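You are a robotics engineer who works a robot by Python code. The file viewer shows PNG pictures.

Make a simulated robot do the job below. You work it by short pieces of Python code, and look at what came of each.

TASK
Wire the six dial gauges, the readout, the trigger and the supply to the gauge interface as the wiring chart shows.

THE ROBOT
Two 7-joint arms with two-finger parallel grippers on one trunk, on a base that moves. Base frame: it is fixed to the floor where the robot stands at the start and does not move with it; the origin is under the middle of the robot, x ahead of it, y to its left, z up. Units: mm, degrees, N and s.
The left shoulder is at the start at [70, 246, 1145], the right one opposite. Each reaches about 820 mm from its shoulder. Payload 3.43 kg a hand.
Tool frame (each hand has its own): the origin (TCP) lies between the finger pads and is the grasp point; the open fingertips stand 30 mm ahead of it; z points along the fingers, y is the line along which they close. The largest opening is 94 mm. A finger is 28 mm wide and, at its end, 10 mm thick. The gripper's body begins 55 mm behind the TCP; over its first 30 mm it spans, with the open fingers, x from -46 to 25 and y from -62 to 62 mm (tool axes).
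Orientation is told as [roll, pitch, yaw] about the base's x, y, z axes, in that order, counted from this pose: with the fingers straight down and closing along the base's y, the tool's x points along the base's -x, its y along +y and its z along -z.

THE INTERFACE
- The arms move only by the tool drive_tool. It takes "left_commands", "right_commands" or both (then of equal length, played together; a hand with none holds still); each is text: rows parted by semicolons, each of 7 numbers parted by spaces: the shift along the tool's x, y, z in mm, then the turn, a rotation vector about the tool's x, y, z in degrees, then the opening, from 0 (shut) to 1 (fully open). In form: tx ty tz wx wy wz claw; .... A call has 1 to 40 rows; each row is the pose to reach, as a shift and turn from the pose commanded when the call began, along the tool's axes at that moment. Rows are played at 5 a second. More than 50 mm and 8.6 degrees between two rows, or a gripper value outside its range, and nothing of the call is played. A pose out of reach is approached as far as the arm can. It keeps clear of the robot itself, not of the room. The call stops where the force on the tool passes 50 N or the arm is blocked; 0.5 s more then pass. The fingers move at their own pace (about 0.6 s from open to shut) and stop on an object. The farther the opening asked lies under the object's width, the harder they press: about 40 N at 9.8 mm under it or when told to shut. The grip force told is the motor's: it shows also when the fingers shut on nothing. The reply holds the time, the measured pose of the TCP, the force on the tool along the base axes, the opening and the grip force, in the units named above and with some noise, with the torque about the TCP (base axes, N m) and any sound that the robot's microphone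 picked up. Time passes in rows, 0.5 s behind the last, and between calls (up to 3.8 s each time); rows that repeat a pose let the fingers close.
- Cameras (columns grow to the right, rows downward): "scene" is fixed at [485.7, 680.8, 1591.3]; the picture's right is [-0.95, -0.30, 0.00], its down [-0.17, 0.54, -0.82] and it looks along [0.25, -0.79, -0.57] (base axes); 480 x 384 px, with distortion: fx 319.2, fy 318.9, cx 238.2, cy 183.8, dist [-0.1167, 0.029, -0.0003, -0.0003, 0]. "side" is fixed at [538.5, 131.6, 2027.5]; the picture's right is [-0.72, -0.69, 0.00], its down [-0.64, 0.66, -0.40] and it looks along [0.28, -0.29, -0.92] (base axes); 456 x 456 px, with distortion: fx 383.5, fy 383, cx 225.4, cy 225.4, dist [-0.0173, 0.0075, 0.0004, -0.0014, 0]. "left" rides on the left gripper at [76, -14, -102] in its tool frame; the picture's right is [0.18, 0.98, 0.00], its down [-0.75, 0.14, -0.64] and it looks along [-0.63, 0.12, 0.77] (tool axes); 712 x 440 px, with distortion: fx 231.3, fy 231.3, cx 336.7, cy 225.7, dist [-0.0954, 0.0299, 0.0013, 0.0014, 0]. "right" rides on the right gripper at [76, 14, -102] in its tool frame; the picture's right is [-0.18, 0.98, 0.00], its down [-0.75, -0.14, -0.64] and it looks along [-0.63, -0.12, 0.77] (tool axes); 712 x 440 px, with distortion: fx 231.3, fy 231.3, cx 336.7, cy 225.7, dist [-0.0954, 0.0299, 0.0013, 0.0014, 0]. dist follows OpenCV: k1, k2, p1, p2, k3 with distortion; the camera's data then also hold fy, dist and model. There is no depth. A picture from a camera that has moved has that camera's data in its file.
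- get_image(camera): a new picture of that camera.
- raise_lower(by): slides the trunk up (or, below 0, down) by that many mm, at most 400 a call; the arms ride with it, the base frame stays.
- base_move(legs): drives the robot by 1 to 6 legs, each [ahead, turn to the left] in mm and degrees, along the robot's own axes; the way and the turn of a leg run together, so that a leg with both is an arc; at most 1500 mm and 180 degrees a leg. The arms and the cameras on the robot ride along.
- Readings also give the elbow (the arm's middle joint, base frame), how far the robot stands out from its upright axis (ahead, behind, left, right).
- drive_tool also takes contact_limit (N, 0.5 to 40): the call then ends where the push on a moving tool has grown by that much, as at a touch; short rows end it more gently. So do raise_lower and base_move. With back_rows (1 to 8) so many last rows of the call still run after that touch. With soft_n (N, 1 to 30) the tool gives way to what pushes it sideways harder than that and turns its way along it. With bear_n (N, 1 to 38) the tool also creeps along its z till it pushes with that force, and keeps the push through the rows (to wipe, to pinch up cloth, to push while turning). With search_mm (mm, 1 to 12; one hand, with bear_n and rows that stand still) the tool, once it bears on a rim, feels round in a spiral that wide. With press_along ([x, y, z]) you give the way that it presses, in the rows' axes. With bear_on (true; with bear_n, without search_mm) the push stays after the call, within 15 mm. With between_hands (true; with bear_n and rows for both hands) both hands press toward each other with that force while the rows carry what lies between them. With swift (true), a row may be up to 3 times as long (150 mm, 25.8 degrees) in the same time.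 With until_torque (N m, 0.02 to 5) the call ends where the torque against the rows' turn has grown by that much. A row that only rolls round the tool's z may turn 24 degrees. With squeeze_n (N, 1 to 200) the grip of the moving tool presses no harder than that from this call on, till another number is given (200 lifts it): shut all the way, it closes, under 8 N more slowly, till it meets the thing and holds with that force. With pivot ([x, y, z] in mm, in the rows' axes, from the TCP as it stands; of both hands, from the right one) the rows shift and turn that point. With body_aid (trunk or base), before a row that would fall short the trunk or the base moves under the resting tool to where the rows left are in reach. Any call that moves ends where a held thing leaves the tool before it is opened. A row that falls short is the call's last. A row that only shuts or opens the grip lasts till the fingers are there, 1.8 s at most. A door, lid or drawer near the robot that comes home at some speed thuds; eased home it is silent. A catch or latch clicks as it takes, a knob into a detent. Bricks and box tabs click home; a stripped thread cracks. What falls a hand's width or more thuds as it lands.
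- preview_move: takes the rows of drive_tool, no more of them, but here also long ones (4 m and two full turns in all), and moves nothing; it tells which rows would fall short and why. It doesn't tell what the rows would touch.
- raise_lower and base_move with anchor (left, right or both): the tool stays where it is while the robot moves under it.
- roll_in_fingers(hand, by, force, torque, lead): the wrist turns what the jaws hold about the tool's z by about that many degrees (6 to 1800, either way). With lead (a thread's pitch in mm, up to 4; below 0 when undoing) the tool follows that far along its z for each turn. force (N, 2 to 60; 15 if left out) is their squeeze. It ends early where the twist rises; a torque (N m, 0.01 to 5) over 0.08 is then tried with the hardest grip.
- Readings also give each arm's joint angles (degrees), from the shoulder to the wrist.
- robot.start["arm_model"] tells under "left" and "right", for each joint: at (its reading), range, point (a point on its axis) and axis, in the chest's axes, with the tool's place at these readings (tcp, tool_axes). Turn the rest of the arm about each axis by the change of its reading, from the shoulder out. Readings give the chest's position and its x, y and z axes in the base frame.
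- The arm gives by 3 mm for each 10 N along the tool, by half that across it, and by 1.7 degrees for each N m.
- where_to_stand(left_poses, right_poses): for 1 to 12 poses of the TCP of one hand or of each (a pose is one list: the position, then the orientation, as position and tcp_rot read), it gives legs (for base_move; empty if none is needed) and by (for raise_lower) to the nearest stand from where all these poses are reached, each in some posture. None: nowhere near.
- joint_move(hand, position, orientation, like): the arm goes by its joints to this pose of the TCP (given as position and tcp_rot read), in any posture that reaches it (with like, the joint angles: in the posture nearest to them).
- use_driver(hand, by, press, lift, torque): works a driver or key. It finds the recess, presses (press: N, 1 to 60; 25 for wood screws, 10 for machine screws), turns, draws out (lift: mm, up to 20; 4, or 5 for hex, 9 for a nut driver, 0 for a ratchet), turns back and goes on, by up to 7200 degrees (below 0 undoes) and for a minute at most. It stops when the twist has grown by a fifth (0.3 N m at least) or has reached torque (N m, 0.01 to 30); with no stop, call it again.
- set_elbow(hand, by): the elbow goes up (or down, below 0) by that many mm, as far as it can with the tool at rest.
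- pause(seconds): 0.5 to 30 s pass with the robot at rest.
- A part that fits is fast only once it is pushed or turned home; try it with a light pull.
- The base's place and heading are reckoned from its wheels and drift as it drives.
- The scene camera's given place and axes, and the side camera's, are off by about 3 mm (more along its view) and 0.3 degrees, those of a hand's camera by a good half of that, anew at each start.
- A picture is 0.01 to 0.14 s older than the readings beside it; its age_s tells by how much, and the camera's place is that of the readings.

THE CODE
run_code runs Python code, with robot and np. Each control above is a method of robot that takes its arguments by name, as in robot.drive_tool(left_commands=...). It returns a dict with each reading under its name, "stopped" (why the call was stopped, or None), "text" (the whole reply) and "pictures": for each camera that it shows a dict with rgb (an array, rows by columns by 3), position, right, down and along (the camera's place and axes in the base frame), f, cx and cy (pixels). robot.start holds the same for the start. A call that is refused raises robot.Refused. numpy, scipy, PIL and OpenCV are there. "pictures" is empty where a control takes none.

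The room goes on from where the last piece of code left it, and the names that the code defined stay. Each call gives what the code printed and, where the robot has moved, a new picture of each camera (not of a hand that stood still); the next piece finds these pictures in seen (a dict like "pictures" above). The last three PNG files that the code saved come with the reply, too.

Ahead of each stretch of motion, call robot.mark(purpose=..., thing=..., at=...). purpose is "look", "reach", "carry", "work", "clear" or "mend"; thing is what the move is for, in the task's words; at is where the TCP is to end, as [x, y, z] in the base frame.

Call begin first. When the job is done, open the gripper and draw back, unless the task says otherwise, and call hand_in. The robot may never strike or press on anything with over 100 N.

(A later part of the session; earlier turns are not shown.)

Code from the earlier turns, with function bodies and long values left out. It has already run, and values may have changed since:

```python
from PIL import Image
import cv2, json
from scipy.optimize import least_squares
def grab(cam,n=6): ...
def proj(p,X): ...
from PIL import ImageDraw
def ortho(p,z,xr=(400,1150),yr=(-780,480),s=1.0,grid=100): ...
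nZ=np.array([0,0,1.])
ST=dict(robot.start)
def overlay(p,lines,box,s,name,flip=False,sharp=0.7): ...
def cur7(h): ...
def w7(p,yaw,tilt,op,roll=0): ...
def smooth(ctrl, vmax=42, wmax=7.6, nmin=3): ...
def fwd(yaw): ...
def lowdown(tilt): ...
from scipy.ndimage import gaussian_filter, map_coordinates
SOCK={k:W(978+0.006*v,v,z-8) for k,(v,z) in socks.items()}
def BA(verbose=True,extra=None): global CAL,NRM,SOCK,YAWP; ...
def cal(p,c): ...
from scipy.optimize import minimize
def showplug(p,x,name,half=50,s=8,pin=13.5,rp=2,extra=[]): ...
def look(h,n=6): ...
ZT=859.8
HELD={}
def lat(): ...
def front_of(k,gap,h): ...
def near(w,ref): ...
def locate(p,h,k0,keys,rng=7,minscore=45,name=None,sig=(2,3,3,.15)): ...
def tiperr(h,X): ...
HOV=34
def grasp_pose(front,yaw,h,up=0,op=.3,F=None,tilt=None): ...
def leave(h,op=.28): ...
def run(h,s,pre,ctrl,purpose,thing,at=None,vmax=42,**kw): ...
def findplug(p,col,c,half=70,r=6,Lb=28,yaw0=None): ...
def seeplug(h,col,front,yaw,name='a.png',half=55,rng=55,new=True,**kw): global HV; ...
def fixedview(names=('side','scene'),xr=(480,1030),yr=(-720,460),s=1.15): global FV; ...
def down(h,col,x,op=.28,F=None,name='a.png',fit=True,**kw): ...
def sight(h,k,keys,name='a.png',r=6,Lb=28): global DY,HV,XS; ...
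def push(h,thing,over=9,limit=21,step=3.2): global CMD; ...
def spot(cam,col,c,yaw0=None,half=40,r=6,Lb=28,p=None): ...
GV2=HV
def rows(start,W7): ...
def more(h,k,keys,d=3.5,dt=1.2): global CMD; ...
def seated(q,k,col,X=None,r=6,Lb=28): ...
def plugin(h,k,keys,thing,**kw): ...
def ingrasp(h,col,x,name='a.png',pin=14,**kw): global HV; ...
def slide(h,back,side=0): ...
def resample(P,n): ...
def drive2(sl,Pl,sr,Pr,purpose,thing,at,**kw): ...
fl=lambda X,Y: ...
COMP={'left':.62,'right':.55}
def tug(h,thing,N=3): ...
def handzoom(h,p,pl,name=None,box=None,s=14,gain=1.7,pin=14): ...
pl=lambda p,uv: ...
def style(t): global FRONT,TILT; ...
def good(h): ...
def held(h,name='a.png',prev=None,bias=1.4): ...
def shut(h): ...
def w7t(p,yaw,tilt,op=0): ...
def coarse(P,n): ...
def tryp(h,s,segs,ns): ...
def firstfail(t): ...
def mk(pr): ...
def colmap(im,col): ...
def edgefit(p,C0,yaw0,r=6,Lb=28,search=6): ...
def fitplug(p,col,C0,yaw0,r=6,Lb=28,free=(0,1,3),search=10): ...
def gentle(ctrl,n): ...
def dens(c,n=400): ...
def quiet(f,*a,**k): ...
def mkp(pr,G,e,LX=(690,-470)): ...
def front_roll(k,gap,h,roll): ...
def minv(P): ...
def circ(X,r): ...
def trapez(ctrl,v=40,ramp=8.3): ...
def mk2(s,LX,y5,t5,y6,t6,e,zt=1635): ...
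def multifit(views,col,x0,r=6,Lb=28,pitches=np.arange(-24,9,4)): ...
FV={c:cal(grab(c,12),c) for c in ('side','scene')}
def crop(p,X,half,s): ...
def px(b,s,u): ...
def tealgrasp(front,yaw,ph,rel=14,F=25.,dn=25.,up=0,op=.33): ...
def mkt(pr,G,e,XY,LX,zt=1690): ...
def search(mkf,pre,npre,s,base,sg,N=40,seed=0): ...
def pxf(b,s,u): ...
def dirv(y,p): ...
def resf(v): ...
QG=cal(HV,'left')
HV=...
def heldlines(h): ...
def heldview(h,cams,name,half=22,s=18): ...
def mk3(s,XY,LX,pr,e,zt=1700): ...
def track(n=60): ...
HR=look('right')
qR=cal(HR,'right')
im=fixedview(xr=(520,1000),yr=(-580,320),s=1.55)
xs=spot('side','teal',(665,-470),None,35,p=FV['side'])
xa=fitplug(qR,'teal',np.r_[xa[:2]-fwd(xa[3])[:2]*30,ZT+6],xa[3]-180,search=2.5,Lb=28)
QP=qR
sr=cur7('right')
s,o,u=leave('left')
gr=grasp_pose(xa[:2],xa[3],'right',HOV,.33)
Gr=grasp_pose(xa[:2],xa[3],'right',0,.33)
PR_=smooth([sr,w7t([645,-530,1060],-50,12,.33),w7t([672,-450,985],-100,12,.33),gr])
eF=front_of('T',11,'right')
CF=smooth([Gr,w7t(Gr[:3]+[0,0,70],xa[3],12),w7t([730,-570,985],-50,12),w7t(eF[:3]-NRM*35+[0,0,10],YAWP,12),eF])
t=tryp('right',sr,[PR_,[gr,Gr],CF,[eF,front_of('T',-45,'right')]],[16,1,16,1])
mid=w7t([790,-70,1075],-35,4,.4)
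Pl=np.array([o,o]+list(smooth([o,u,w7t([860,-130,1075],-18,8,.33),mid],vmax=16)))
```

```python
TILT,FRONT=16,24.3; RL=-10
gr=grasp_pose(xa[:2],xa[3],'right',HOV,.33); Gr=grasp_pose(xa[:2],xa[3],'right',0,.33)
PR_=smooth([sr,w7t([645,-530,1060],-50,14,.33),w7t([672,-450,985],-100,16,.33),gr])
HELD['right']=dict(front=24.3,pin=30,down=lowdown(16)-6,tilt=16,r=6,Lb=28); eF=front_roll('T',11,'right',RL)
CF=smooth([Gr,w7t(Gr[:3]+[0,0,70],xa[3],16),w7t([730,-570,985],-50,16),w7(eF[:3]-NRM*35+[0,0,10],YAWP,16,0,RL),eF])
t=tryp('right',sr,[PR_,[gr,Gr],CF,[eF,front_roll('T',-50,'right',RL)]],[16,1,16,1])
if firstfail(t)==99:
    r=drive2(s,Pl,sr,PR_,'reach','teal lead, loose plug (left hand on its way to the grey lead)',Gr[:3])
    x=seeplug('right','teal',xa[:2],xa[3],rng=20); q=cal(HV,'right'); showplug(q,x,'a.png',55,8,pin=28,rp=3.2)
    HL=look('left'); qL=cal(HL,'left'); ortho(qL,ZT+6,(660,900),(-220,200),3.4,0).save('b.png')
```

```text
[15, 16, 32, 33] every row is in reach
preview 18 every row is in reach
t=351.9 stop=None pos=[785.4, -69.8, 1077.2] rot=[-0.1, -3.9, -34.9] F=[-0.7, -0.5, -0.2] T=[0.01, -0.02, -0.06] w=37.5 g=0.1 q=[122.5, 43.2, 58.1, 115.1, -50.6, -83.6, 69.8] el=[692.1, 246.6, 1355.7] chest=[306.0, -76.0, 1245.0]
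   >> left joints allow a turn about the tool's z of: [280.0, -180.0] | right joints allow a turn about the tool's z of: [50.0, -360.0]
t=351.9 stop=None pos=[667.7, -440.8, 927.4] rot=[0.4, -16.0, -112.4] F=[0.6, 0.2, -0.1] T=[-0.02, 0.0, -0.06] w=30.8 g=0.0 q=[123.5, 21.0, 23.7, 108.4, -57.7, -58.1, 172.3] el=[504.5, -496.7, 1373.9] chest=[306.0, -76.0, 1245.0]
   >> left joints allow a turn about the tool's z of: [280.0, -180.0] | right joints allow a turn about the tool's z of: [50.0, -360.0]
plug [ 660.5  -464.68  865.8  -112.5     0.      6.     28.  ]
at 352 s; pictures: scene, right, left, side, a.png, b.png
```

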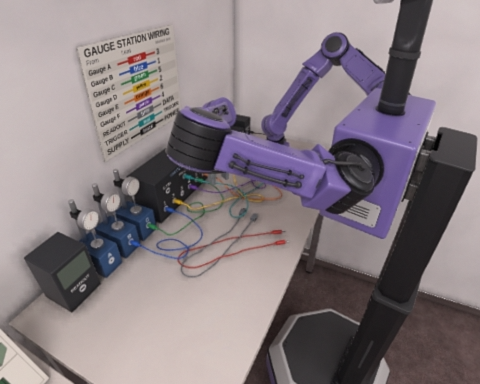

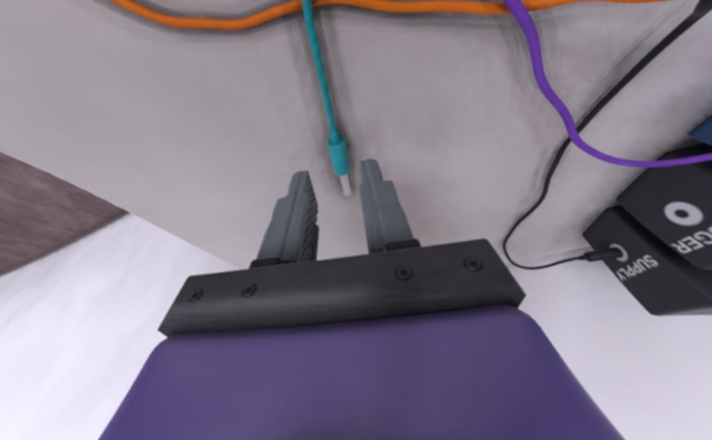

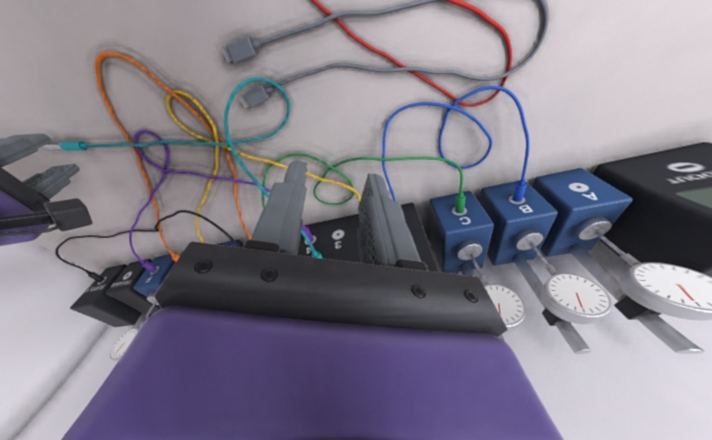

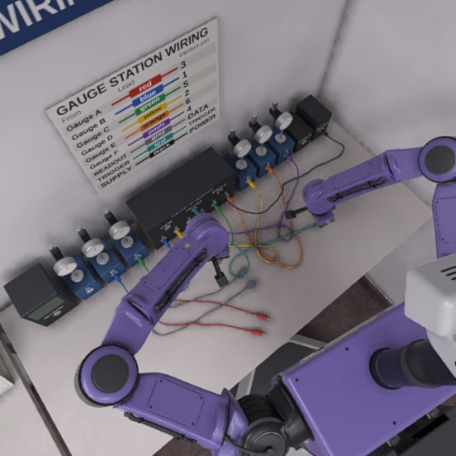

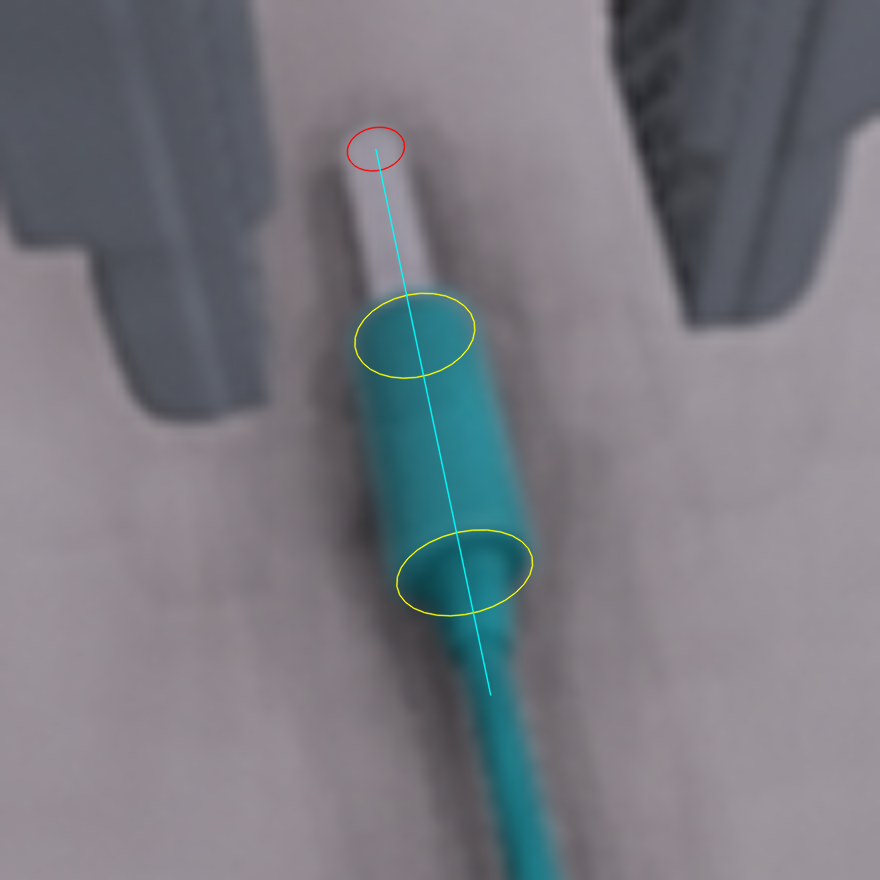

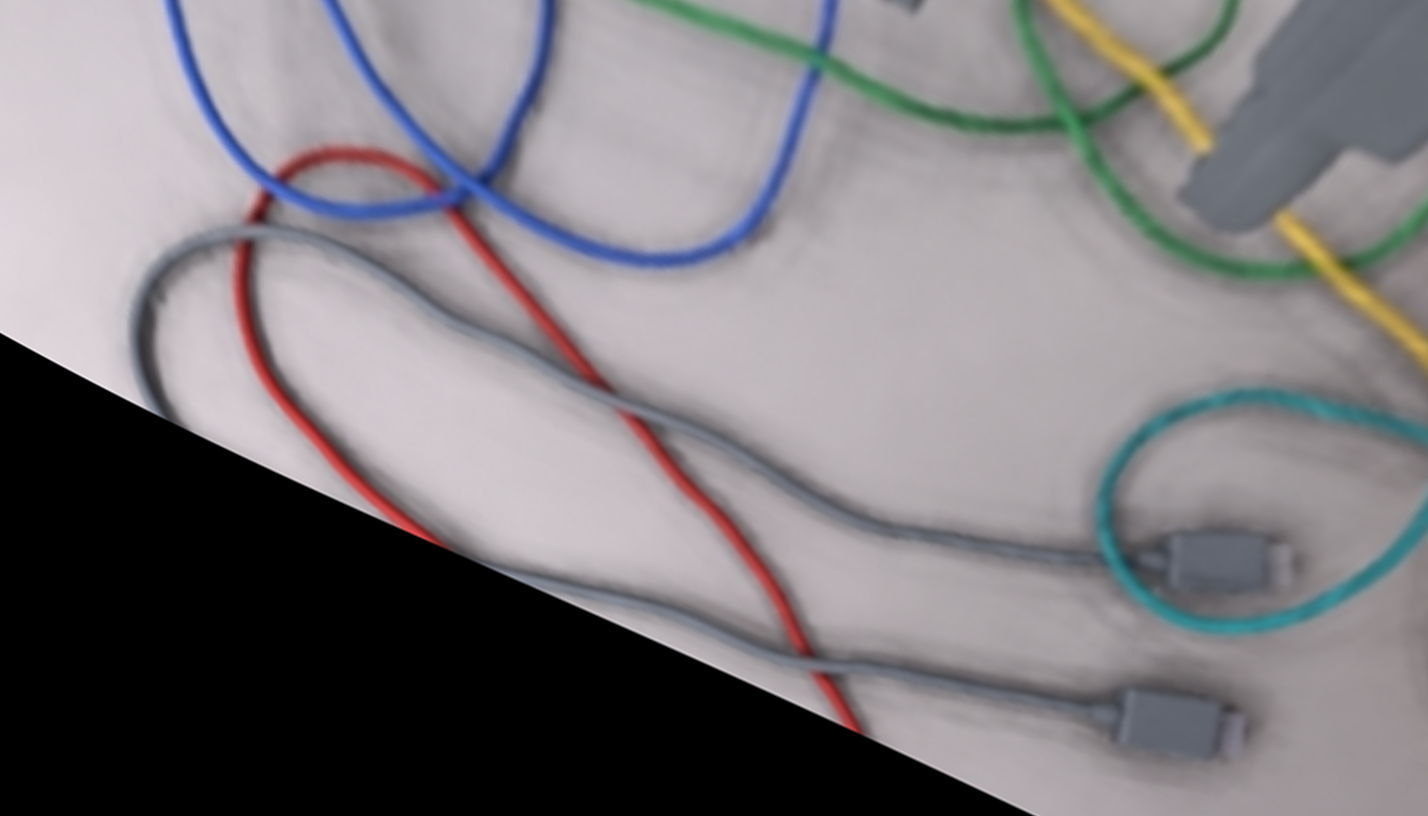

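```python
_=multifit([q,QP,qL],'teal',x,pitches=[-8,-4,0,4])
x=down('right','teal',x,pin=30)
showplug(cal(HV,'right'),x,'a.png',55,8,pin=28,rp=3.2)
if good('right'):
    HELD['right']['front']+=.7; zb=shut('right'); Image.fromarray(zb).save('c.png')
```

```text
-8 [(np.float64(48.8), array([-0.1, -2.2])), (np.float64(13.3), array([ 0.7, -0.5])), (np.float64(18.0), array([ 2.1, -0. ]))]
-4 [(np.float64(30.5), array([-0.1, -1.1])), (np.float64(9.4), array([ 1. , -0.1])), (np.float64(10.4), array([1.6, 0.3]))]
0 [(np.float64(18.8), array([-0.1, -0.4])), (np.float64(8.8), array([1.4, 0.3])), (np.float64(7.2), array([1.2, 0.7]))]
4 [(np.float64(11.5), array([-0.2,  0.3])), (np.float64(10.8), array([1.6, 0.7])), (np.float64(7.5), array([0.7, 1.1]))]
t=354.6 stop=stopped in row 10 (right hand): the force on the tool changed by as much as was asked; the commanded pose now lies on the row's line, as far along as the tool got pos=[669.3, -441.9, 893.2] rot=[-0.1, -16.0, -112.5] F=[0.1, 0.0, -0.1] T=[0.01, -0.03, 0.01] w=26.7 g=0.3 q=[121.1, 8.9, 15.4, 104.4, -51.1, -44.9, 165.0] el=[537.1, -445.2, 1371.4] chest=[304.4, -76.0, 1245.7]
   >> right joints allow a turn about the tool's z of: [50.0, -360.0] | stopped in row 10 (right hand): the force on the tool changed by as much as was asked; the commanded pose now lies on the row's line, as far along as the tool got
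off [-0.5   0.33  0.7  -0.03  0.   -0.1 ]
in fingers: front 24.3 side 1.2 dyaw 0.5 z off 0.7
t=355.2 stop=None pos=[669.4, -441.9, 893.1] rot=[-0.1, -16.0, -112.5] F=[0.7, -0.2, 0.2] T=[-0.01, -0.04, 0.0] w=11.5 g=39.5 q=[121.1, 8.9, 15.4, 104.4, -51.2, -44.9, 165.1] el=[537.1, -445.2, 1371.4] chest=[304.4, -75.8, 1245.8]
   >> right joints allow a turn about the tool's z of: [50.0, -360.0]
at 355 s; pictures: scene, right, side, a.png, c.png
```

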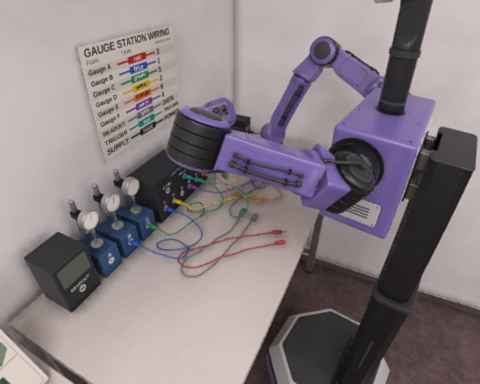

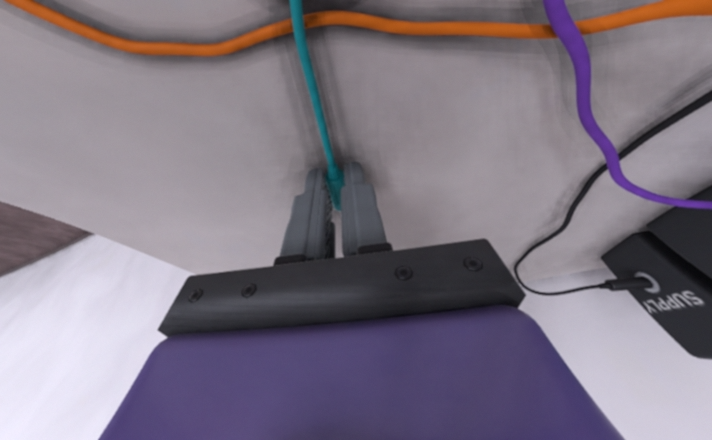

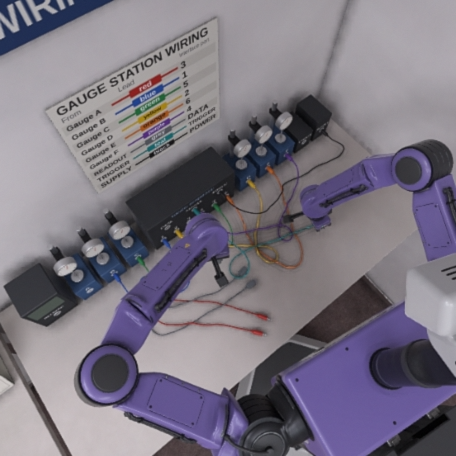

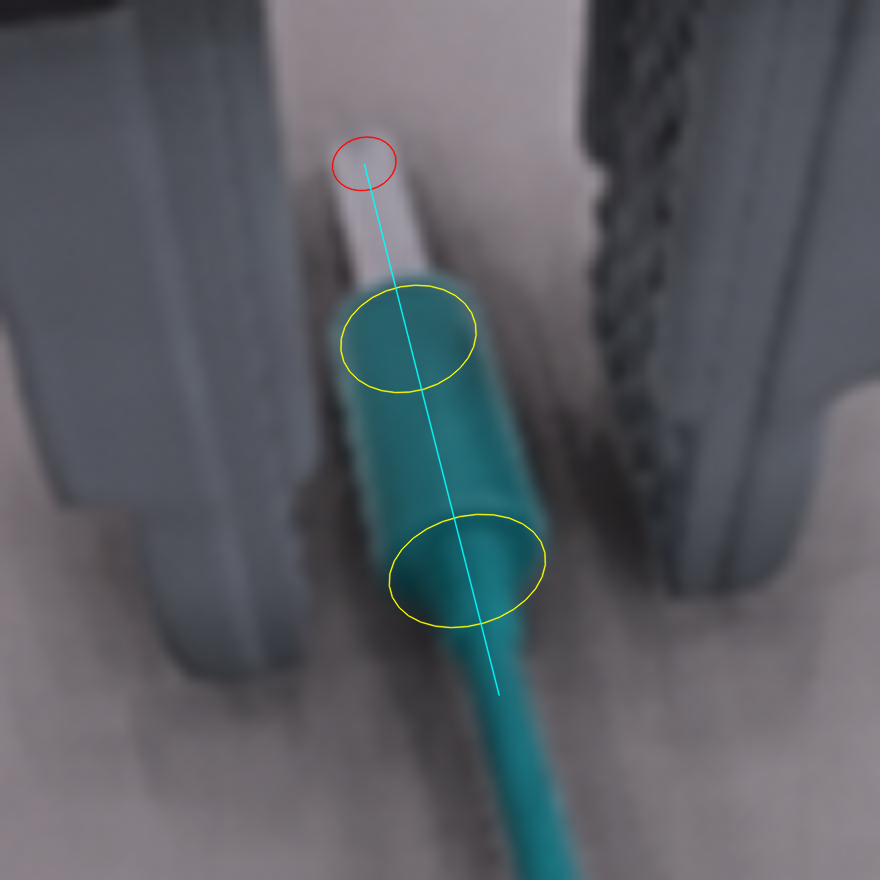

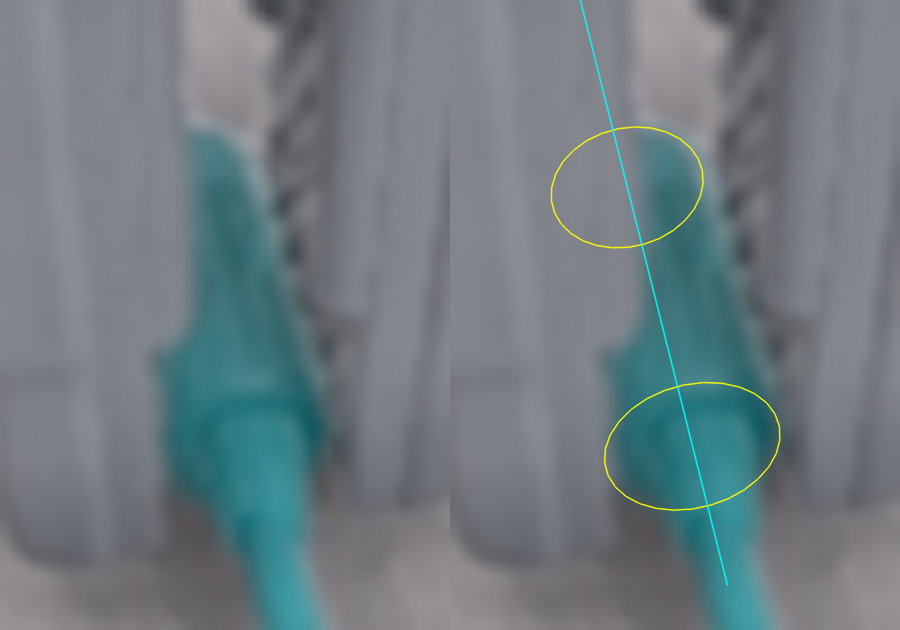

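```python
HELD['right']['roll']=RL; s=cur7('right'); s[6]=0; eF=near(front_roll('T',11,'right',RL),-8)
C4=[s,w7t(s[:3]+[0,0,90],s[3],16),w7([725,-560,1010],-55,16,0,-3),w7(eF[:3]-NRM*38+[0,0,16],YAWP,16,0,RL),eF]
r=run('right',s,[],C4,'carry','teal lead plug to the trigger box',at=front_roll('T',-30,'right',RL)[:3],vmax=32)
if r and not r['stopped']:
    sight('right','T',['S','T','F','E','D']); held('right','c.png',prev=zb,bias=.4); print(ST['right_contact_force'])
    Image.fromarray(grab('left',3)['rgb']).rotate(180).resize((1424,880),Image.BICUBIC).save('a.png')
```

```text
preview 19 rows: every row is in reach
t=359.5 stop=None pos=[829.6, -629.9, 930.9] rot=[-10.2, -15.7, -5.7] F=[0.1, 0.2, -0.5] T=[-0.01, 0.0, -0.02] w=11.5 g=39.9 q=[102.3, 33.7, 37.4, 62.1, -57.0, -49.9, 25.6] el=[495.2, -543.9, 1277.2] chest=[304.4, -75.8, 1245.9]
   >> right joints allow a turn about the tool's z of: [200.0, -200.0]
landed off by [ 1.04  0.57 -0.31 -0.51 -0.06  0.18]
locate T from ['E'] du dv dz dyaw [-0.17  0.53  0.08  0.  ] sd [1.67 1.42 1.04 0.15] res px [-0.  0.]
tip in/left/up [-9.95 -0.24 -0.46]
[0.1, 0.2, -0.5]
at 360 s; pictures: scene, right, side, b.png, c.png, a.png
```

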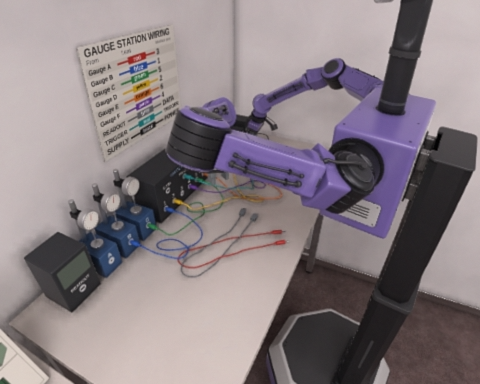

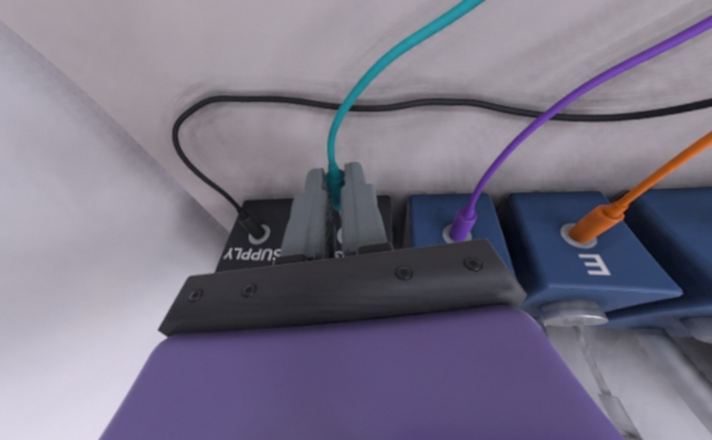

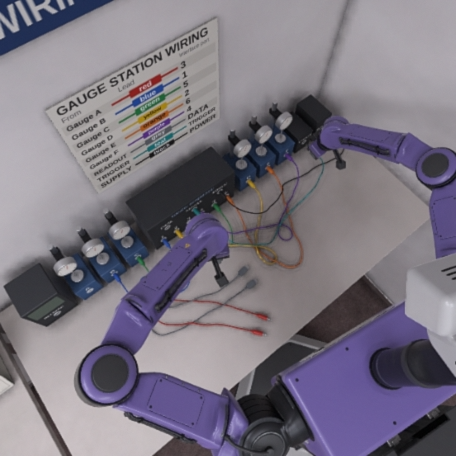

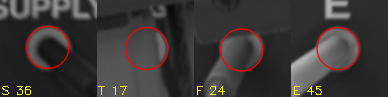

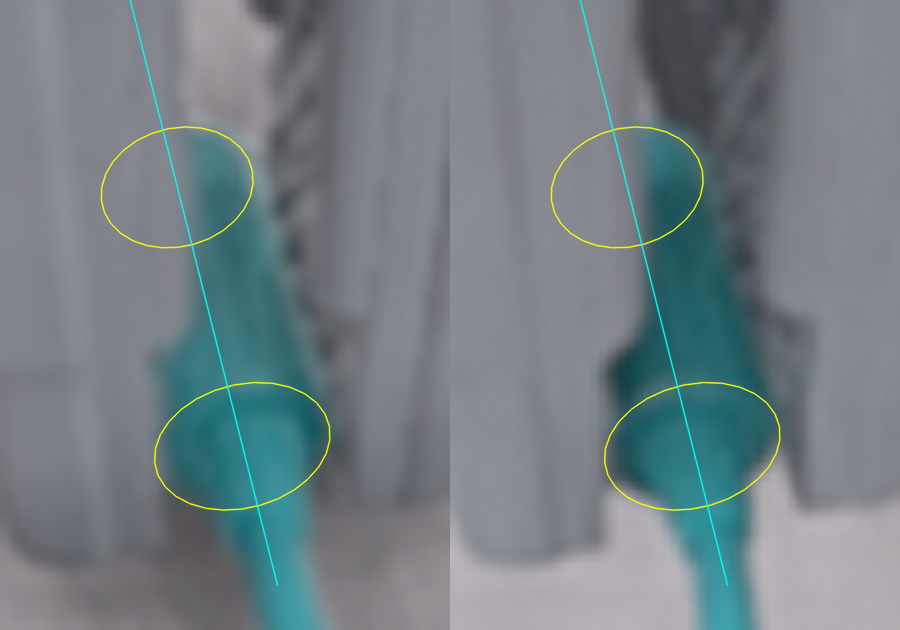

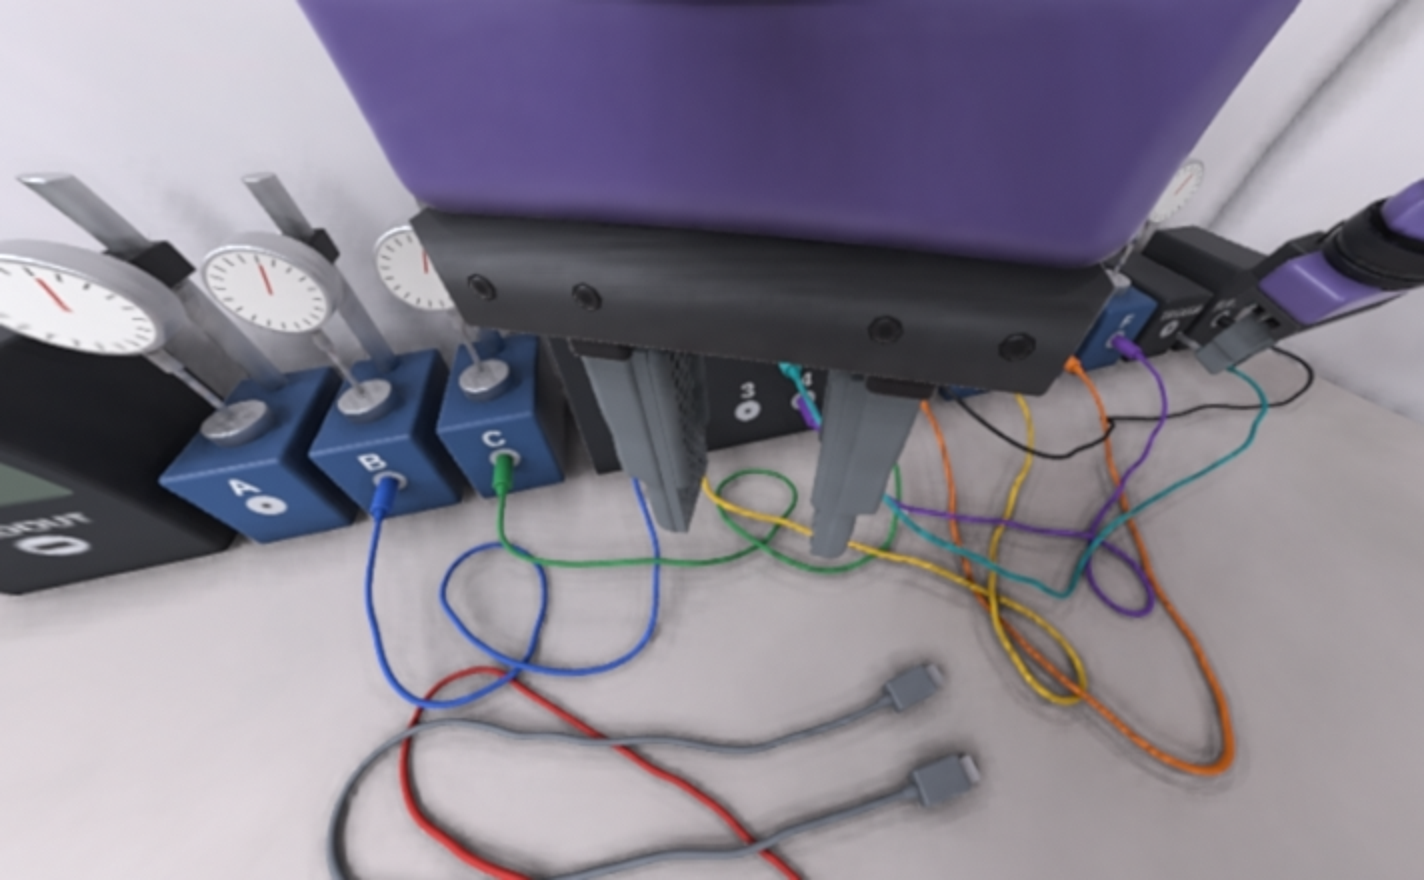

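```python
XS,DY=locate(HV,'right','T',['S','F','E'],minscore=20); print(tiperr('right',XS))
q=cal(HV,'right'); im=Image.fromarray(q['rgb']).crop((320,205,370,260)).resize((700,770),Image.BICUBIC); im=im.point(lambda v:min(255,v*2)); d=ImageDraw.Draw(im)
d.line([tuple((u-[320,205]+.5)*14) for u in proj(q,circ(XS,10.5))],fill='yellow'); im.save('a.png')
```

```text
locate T from ['S', 'F', 'E'] du dv dz dyaw [-0.21  0.19  0.23  0.13] sd [0.32 0.2  0.24 0.14] res px [-0.04 -0.29  0.11  0.87 -0.06 -0.11]
[-9.91  0.1  -0.61]
at 360 s; pictures: a.png
```

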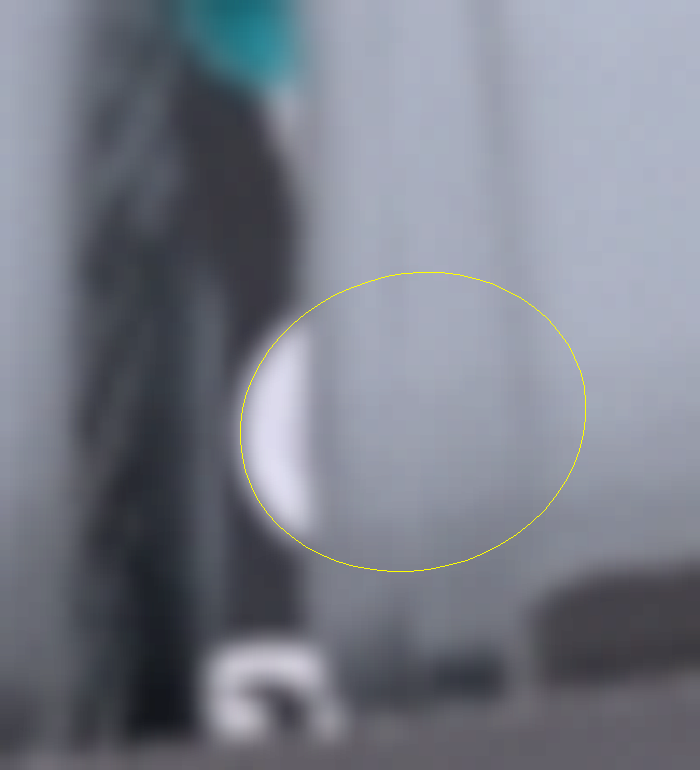

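```python
locate.__defaults__=(7,28,None,(2,3,3,.15)); COMP['right']=.48; XS=XS-nZ*.4
f=plugin('right','T',['S','F','E'],'teal lead plug in the trigger box',over=8)
```

```text
t=363.3 stop=None pos=[869.9, -636.1, 931.3] rot=[-10.5, -15.5, -4.7] F=[-15.9, 5.7, 2.3] T=[0.15, 0.28, 0.0] w=11.5 g=39.5 q=[92.4, 25.1, 43.8, 40.5, -47.6, -56.6, 15.6] el=[525.5, -512.5, 1234.2] chest=[301.7, -75.1, 1244.7]
   >> right joints allow a turn about the tool's z of: [170.0, -190.0] | heard: snap
tip in/left/up [30.85  0.3   0.04] mean F [-15.48, 5.0, 1.81]
locate T from ['S', 'F', 'E'] du dv dz dyaw [ 0.54  0.17 -0.04  0.1 ] sd [0.2  0.16 0.16 0.09] res px [-0.   -0.07 -0.01 -0.11  0.01  0.16]
tip in/left/up [30.1   0.31 -0.09]
t=364.2 stop=None pos=[869.8, -635.7, 931.0] rot=[-10.9, -15.9, -4.9] F=[2.8, -3.7, 0.6] T=[-0.07, -0.05, -0.11] w=11.5 g=40.2 q=[94.5, 26.4, 42.1, 44.6, -49.2, -54.8, 17.8] el=[522.9, -518.3, 1243.2] chest=[306.2, -76.6, 1246.9]
   >> right joints allow a turn about the tool's z of: [170.0, -190.0]
PULL N 0.2 [-0.15 -2.87  0.84] depth 30.10 -> [30.11  0.23  0.04]
at 364 s; pictures: scene, right, side, b.png, a.png
```

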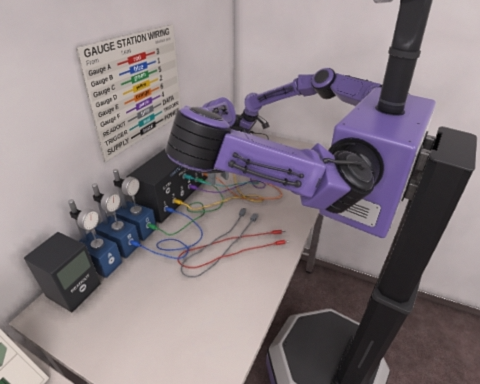

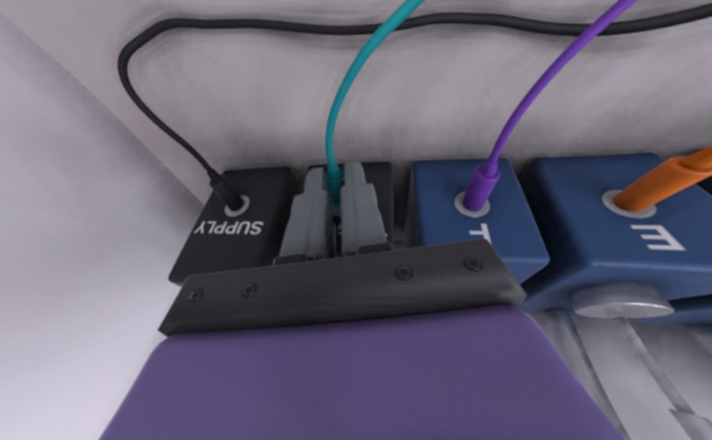

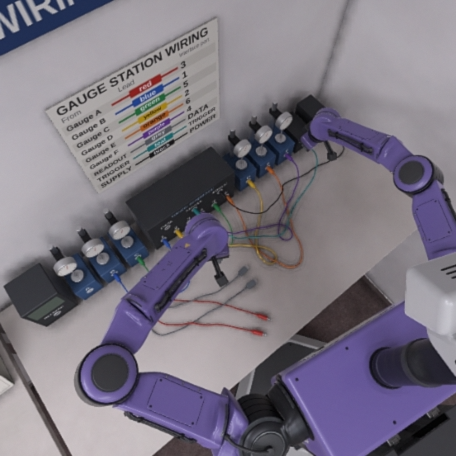

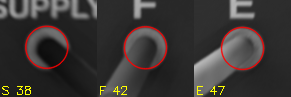

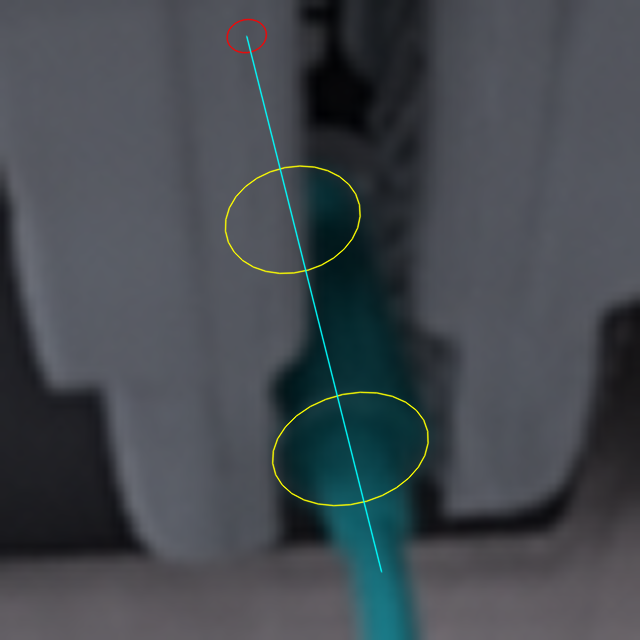

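```python
HL=look('left',10); qL=cal(HL,'left')
def boxpts(C,yaw,w=21,h=11,L=27):
    d=fwd(yaw); l=np.cross(nZ,d); return np.array([C+d*a+l*b*w/2+nZ*c*h/2 for a in (0,-L) for b,c in ((1,1),(-1,1),(-1,-1),(1,-1))])
def boxmodel(C,yaw,w=21,h=11,L=27,tw=14,th=5,tl=10):
    B=boxpts(C,yaw,w,h,L); T=boxpts(C+fwd(yaw)*tl,yaw,tw,th,tl); Y=(255,255,0)
    return [(B[[0,1,5,4,0]],Y),(B[[3,2,6,7,3]],(255,140,0))]+[(B[[i,j]],Y) for i,j in ((0,3),(1,2),(4,7),(5,6))]+[(T[[0,1,5,4,0]],(255,0,0)),(T[[0,3,2,1]],(255,0,0))]
def boxfit(views,C0,yaw0,dims=(21,11,27),freed=False,search=6):
    ims=[cv2.GaussianBlur(np.log(p['f32'].mean(-1)+15),(0,0),.5) for p in views]
    def sc1(p,im,C,yaw,dm,sh=0):
        U=proj(p,boxpts(C,yaw,*dm))+sh; Hh=cv2.convexHull(U.astype(np.float32))[:,0].astype(float); Hh=np.vstack([Hh,Hh[:1]])
        sl=np.r_[0,np.cumsum(np.linalg.norm(np.diff(Hh,axis=0),axis=1))]; t=np.linspace(0,sl[-1],160,endpoint=False)
        B=np.stack([np.interp(t,sl,Hh[:,0]),np.interp(t,sl,Hh[:,1])],1); T=np.roll(B,-1,0)-np.roll(B,1,0); N=np.stack([T[:,1],-T[:,0]],1); N/=np.linalg.norm(N,axis=1)[:,None]
        N*=np.sign(((B-B.mean(0))*N).sum()); S=lambda Q:map_coordinates(im,[Q[:,1],Q[:,0]],order=1,mode='nearest'); return -(S(B+N*.9)-S(B-N*.9)).mean()
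    def score(v):
        dm=np.array(dims,float)+(v[3:6] if freed else 0); C=np.r_[C0[0]+v[0],C0[1]+v[1],ZT+dm[1]/2]
        return sum(sc1(p,im,C,yaw0+v[2],dm) for p,im in zip(views,ims))
    n=6 if freed else 3; v=np.zeros(n); v[:2]=min((score(np.r_[a,b,np.zeros(n-2)]),a,b) for a in np.arange(-search,search+.1,1) for b in np.arange(-search,search+.1,1))[1:]
    for i in range(2): v=minimize(score,v,method='Nelder-Mead',options=dict(initial_simplex=v+np.vstack([np.zeros(n),np.diag([1,1,2,1,1,1][:n])]),xatol=.03,fatol=1e-4)).x
    dm=np.array(dims,float)+(v[3:6] if freed else 0); return np.r_[C0[0]+v[0],C0[1]+v[1],ZT+dm[1]/2,yaw0+v[2],dm]
def showbox(p,x,name,half=30,s=14,**k):
    u=proj(p,x[:3]-fwd(x[3])*10)[0]; Hh,Ww=p['rgb'].shape[:2]; u=np.clip(u,half,[Ww-half,Hh-half]).astype(int)
    return overlay(p,boxmodel(x[:3],x[3],*x[4:7],**k),(u[0]-half,u[1]-half,u[0]+half,u[1]+half),s,name,flip=True)
g0=boxfit([qL],(735,-170),-93,freed=True); g1=boxfit([qL],(690,-152),-95,freed=True); print(g0,g1)
Image.fromarray(np.hstack([showbox(qL,g0,None,25,15),showbox(qL,g1,None,25,15)])).save('a.png')
Image.fromarray(np.hstack([showbox(cal(GV2,'left'),g0,None,90,4),showbox(cal(GV2,'left'),g1,None,90,4)])).save('b.png')
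def rect(p,X0,half=16,s=20):
    g=np.arange(-half*s,half*s)/s; aa,bb=np.meshgrid(g,g); uv=proj(p,X0-aa.reshape(-1,1)*lat()-bb.reshape(-1,1)*nZ)
    return cv2.remap(p['rgb'],uv[:,0].reshape(aa.shape).astype(np.float32),uv[:,1].reshape(aa.shape).astype(np.float32),cv2.INTER_CUBIC)
Image.fromarray(np.hstack([rect(QG,SOCK['RO']),rect(QG,SOCK['A'])])).save('c.png')
```

```text
[ 730.32 -158.47  881.01 -104.62   15.74   42.43   17.88] [ 687.13 -158.93  866.78  -92.     21.98   13.97   29.9 ]
at 364 s; pictures: a.png, b.png, c.png
```

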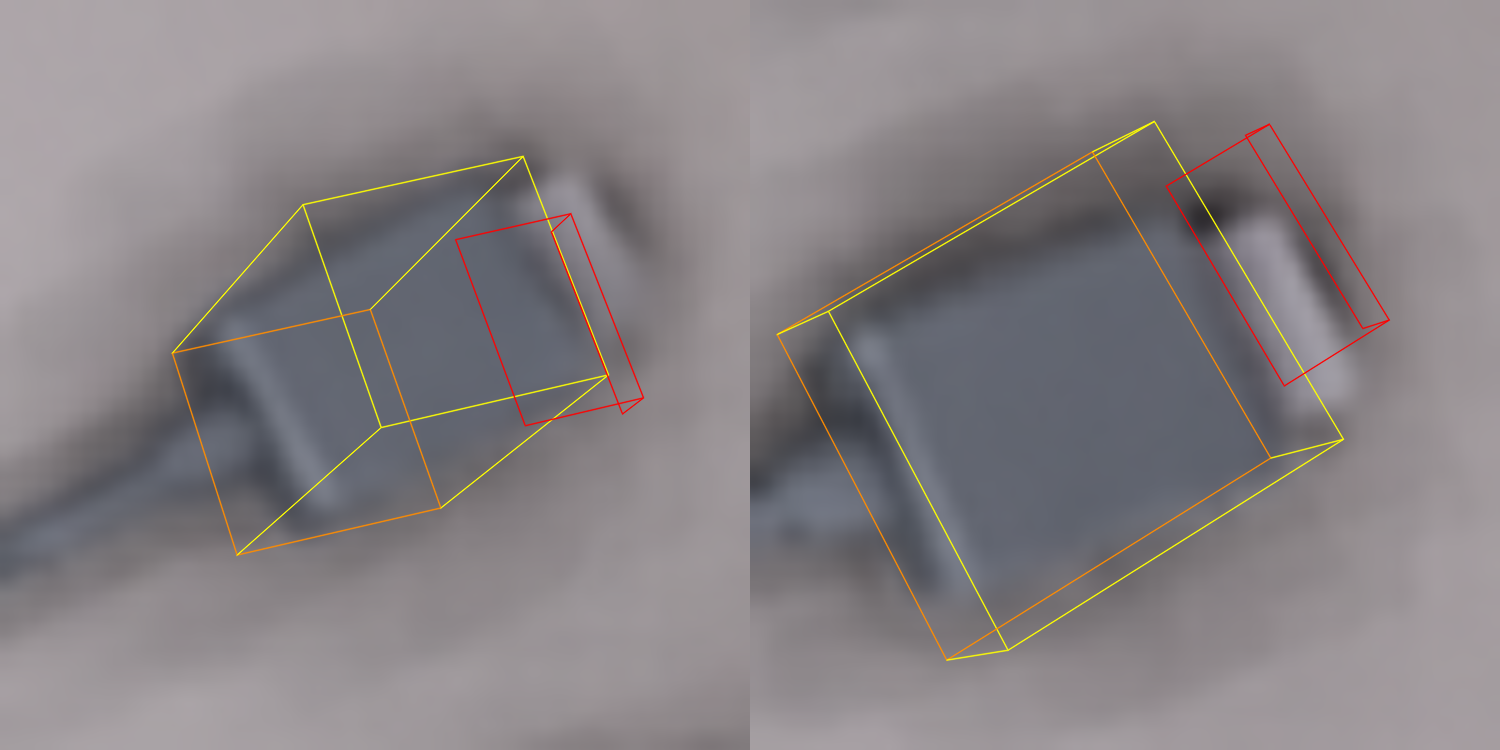

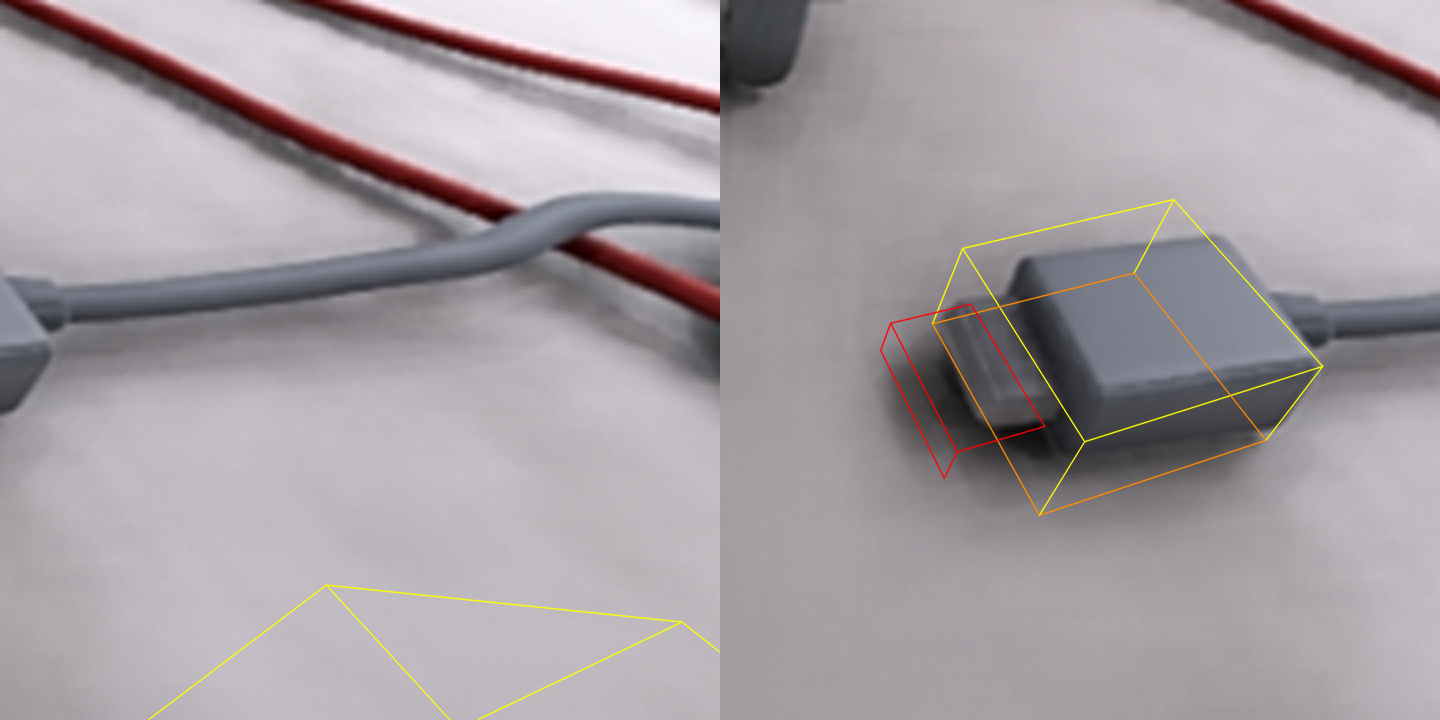

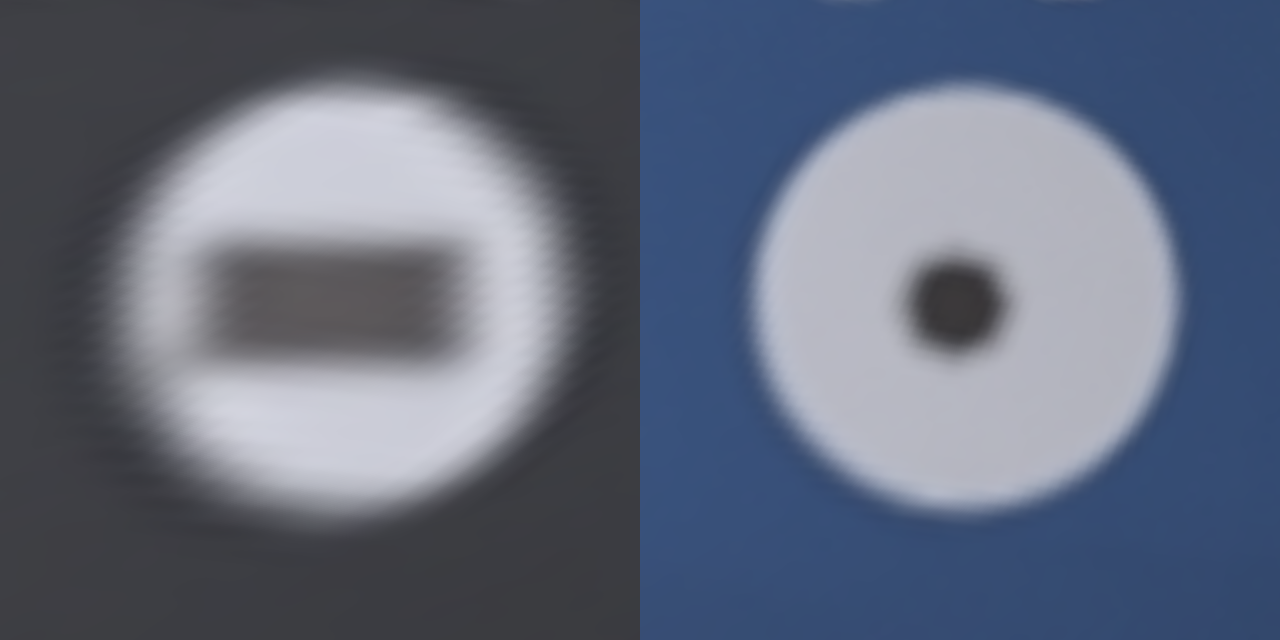

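```python
def boxof(p,x,half):
    u=proj(p,x[:3]-fwd(x[3])*10)[0]; Hh,Ww=p['rgb'].shape[:2]; u=np.clip(u,half,[Ww-half,Hh-half]).astype(int); return (u[0]-half,u[1]-half,u[0]+half,u[1]+half)
Q2=cal(GV2,'left'); b2=boxof(Q2,g1,90); bq1=boxof(qL,g1,25); bq0=boxof(qL,g0,25)
# (view, plug, along, side(+left), up, kind)
O=[(0,1,0,-1,1,'b',pxf(b2,4,(303,256))),(0,1,-1,-1,1,'b',pxf(b2,4,(503,235))),(0,1,-1,1,1,'b',pxf(b2,4,(601,362))),(0,1,0,1,1,'b',pxf(b2,4,(382,393))),(0,1,0,1,-1,'b',pxf(b2,4,(350,453))),(0,1,-1,1,-1,'b',pxf(b2,4,(555,424))),
   (0,1,1,-1,1,'t',pxf(b2,4,(231,304))),(0,1,1,1,1,'t',pxf(b2,4,(280,401))),(0,1,1,1,-1,'t',pxf(b2,4,(266,427))),
   (1,1,-1,1,1,'b',pxf(bq1,15,(105,322))),(1,1,0,1,1,'b',pxf(bq1,15,(438,212))),(1,1,0,-1,1,'b',pxf(bq1,15,(540,438))),(1,1,-1,-1,1,'b',pxf(bq1,15,(200,605))),(1,1,1,1,1,'t',pxf(bq1,15,(520,212))),(1,1,1,-1,1,'t',pxf(bq1,15,(606,394))),
   (1,0,-1,1,1,'b',pxf(bq0,15,(215,320))),(1,0,0,1,1,'b',pxf(bq0,15,(497,180))),(1,0,0,-1,1,'b',pxf(bq0,15,(603,362))),(1,0,-1,-1,1,'b',pxf(bq0,15,(322,520))),(1,0,1,1,1,'t',pxf(bq0,15,(575,170)))]
def rs(v):
    w,h,L_,tw,th_,tl=v[6:12]; out=[]
    for vi,pi_,a,b,c,k,uv in O:
        x_=v[3*pi_:3*pi_+3]; d=fwd(x_[2]); l=np.cross(nZ,d); C=np.r_[x_[:2],ZT+h/2]
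        X=C+(d*a*L_+l*b*w/2+nZ*c*h/2 if k=='b' else d*tl+l*b*tw/2+nZ*c*th_/2)
        out+=list(proj([Q2,qL][vi],X+(0 if vi==0 else np.r_[v[12:14],0]))[0]-uv)
    return np.r_[out,v[12:14]*.2]
so=least_squares(rs,[735,-165,-93,690,-150,-95,20,10,27,12,4.5,9,0,0]); v=so.x; print(np.round(v,1)); print(np.round(so.fun,1))
GD=v[6:9].copy(); TG=dict(tw=v[9],th=v[10],tl=v[11]); g0=np.r_[v[:2],ZT+GD[1]/2,v[2],GD]; g1=np.r_[v[3:5],ZT+GD[1]/2,v[5],GD]
Image.fromarray(np.hstack([showbox(qL,g0,None,25,15,**TG),showbox(Q2,g1,None,62,6,**TG)[:750,:744].repeat(1,0).copy() if False else cv2.resize(showbox(Q2,g1,None,62,6,**TG).copy(),(750,750))])).save('a.png')
```

```text
[ 733.8 -165.7  -92.   685.8 -151.5  -98.9   16.3   11.5   26.6   11.7    4.5    9.1   -0.9   -4.8]
[-0.6 -0.3 -0.1  0.1 -0.3  0.1  0.3 -0.3  1.3 -0.4 -0.4  0.6 -0.5  0.5  0.4 -0.4 -0.1  0.2 -0.  -0.7  1.3  0.2  0.2 -1.4 -0.9  0.8 -0.1  0.2 -0.1
  0.7 -0.2  0.3  0.8  0.   0.1 -0.5 -0.5  0.3 -0.1 -0.2 -0.2 -1. ]
at 364 s; pictures: a.png
```

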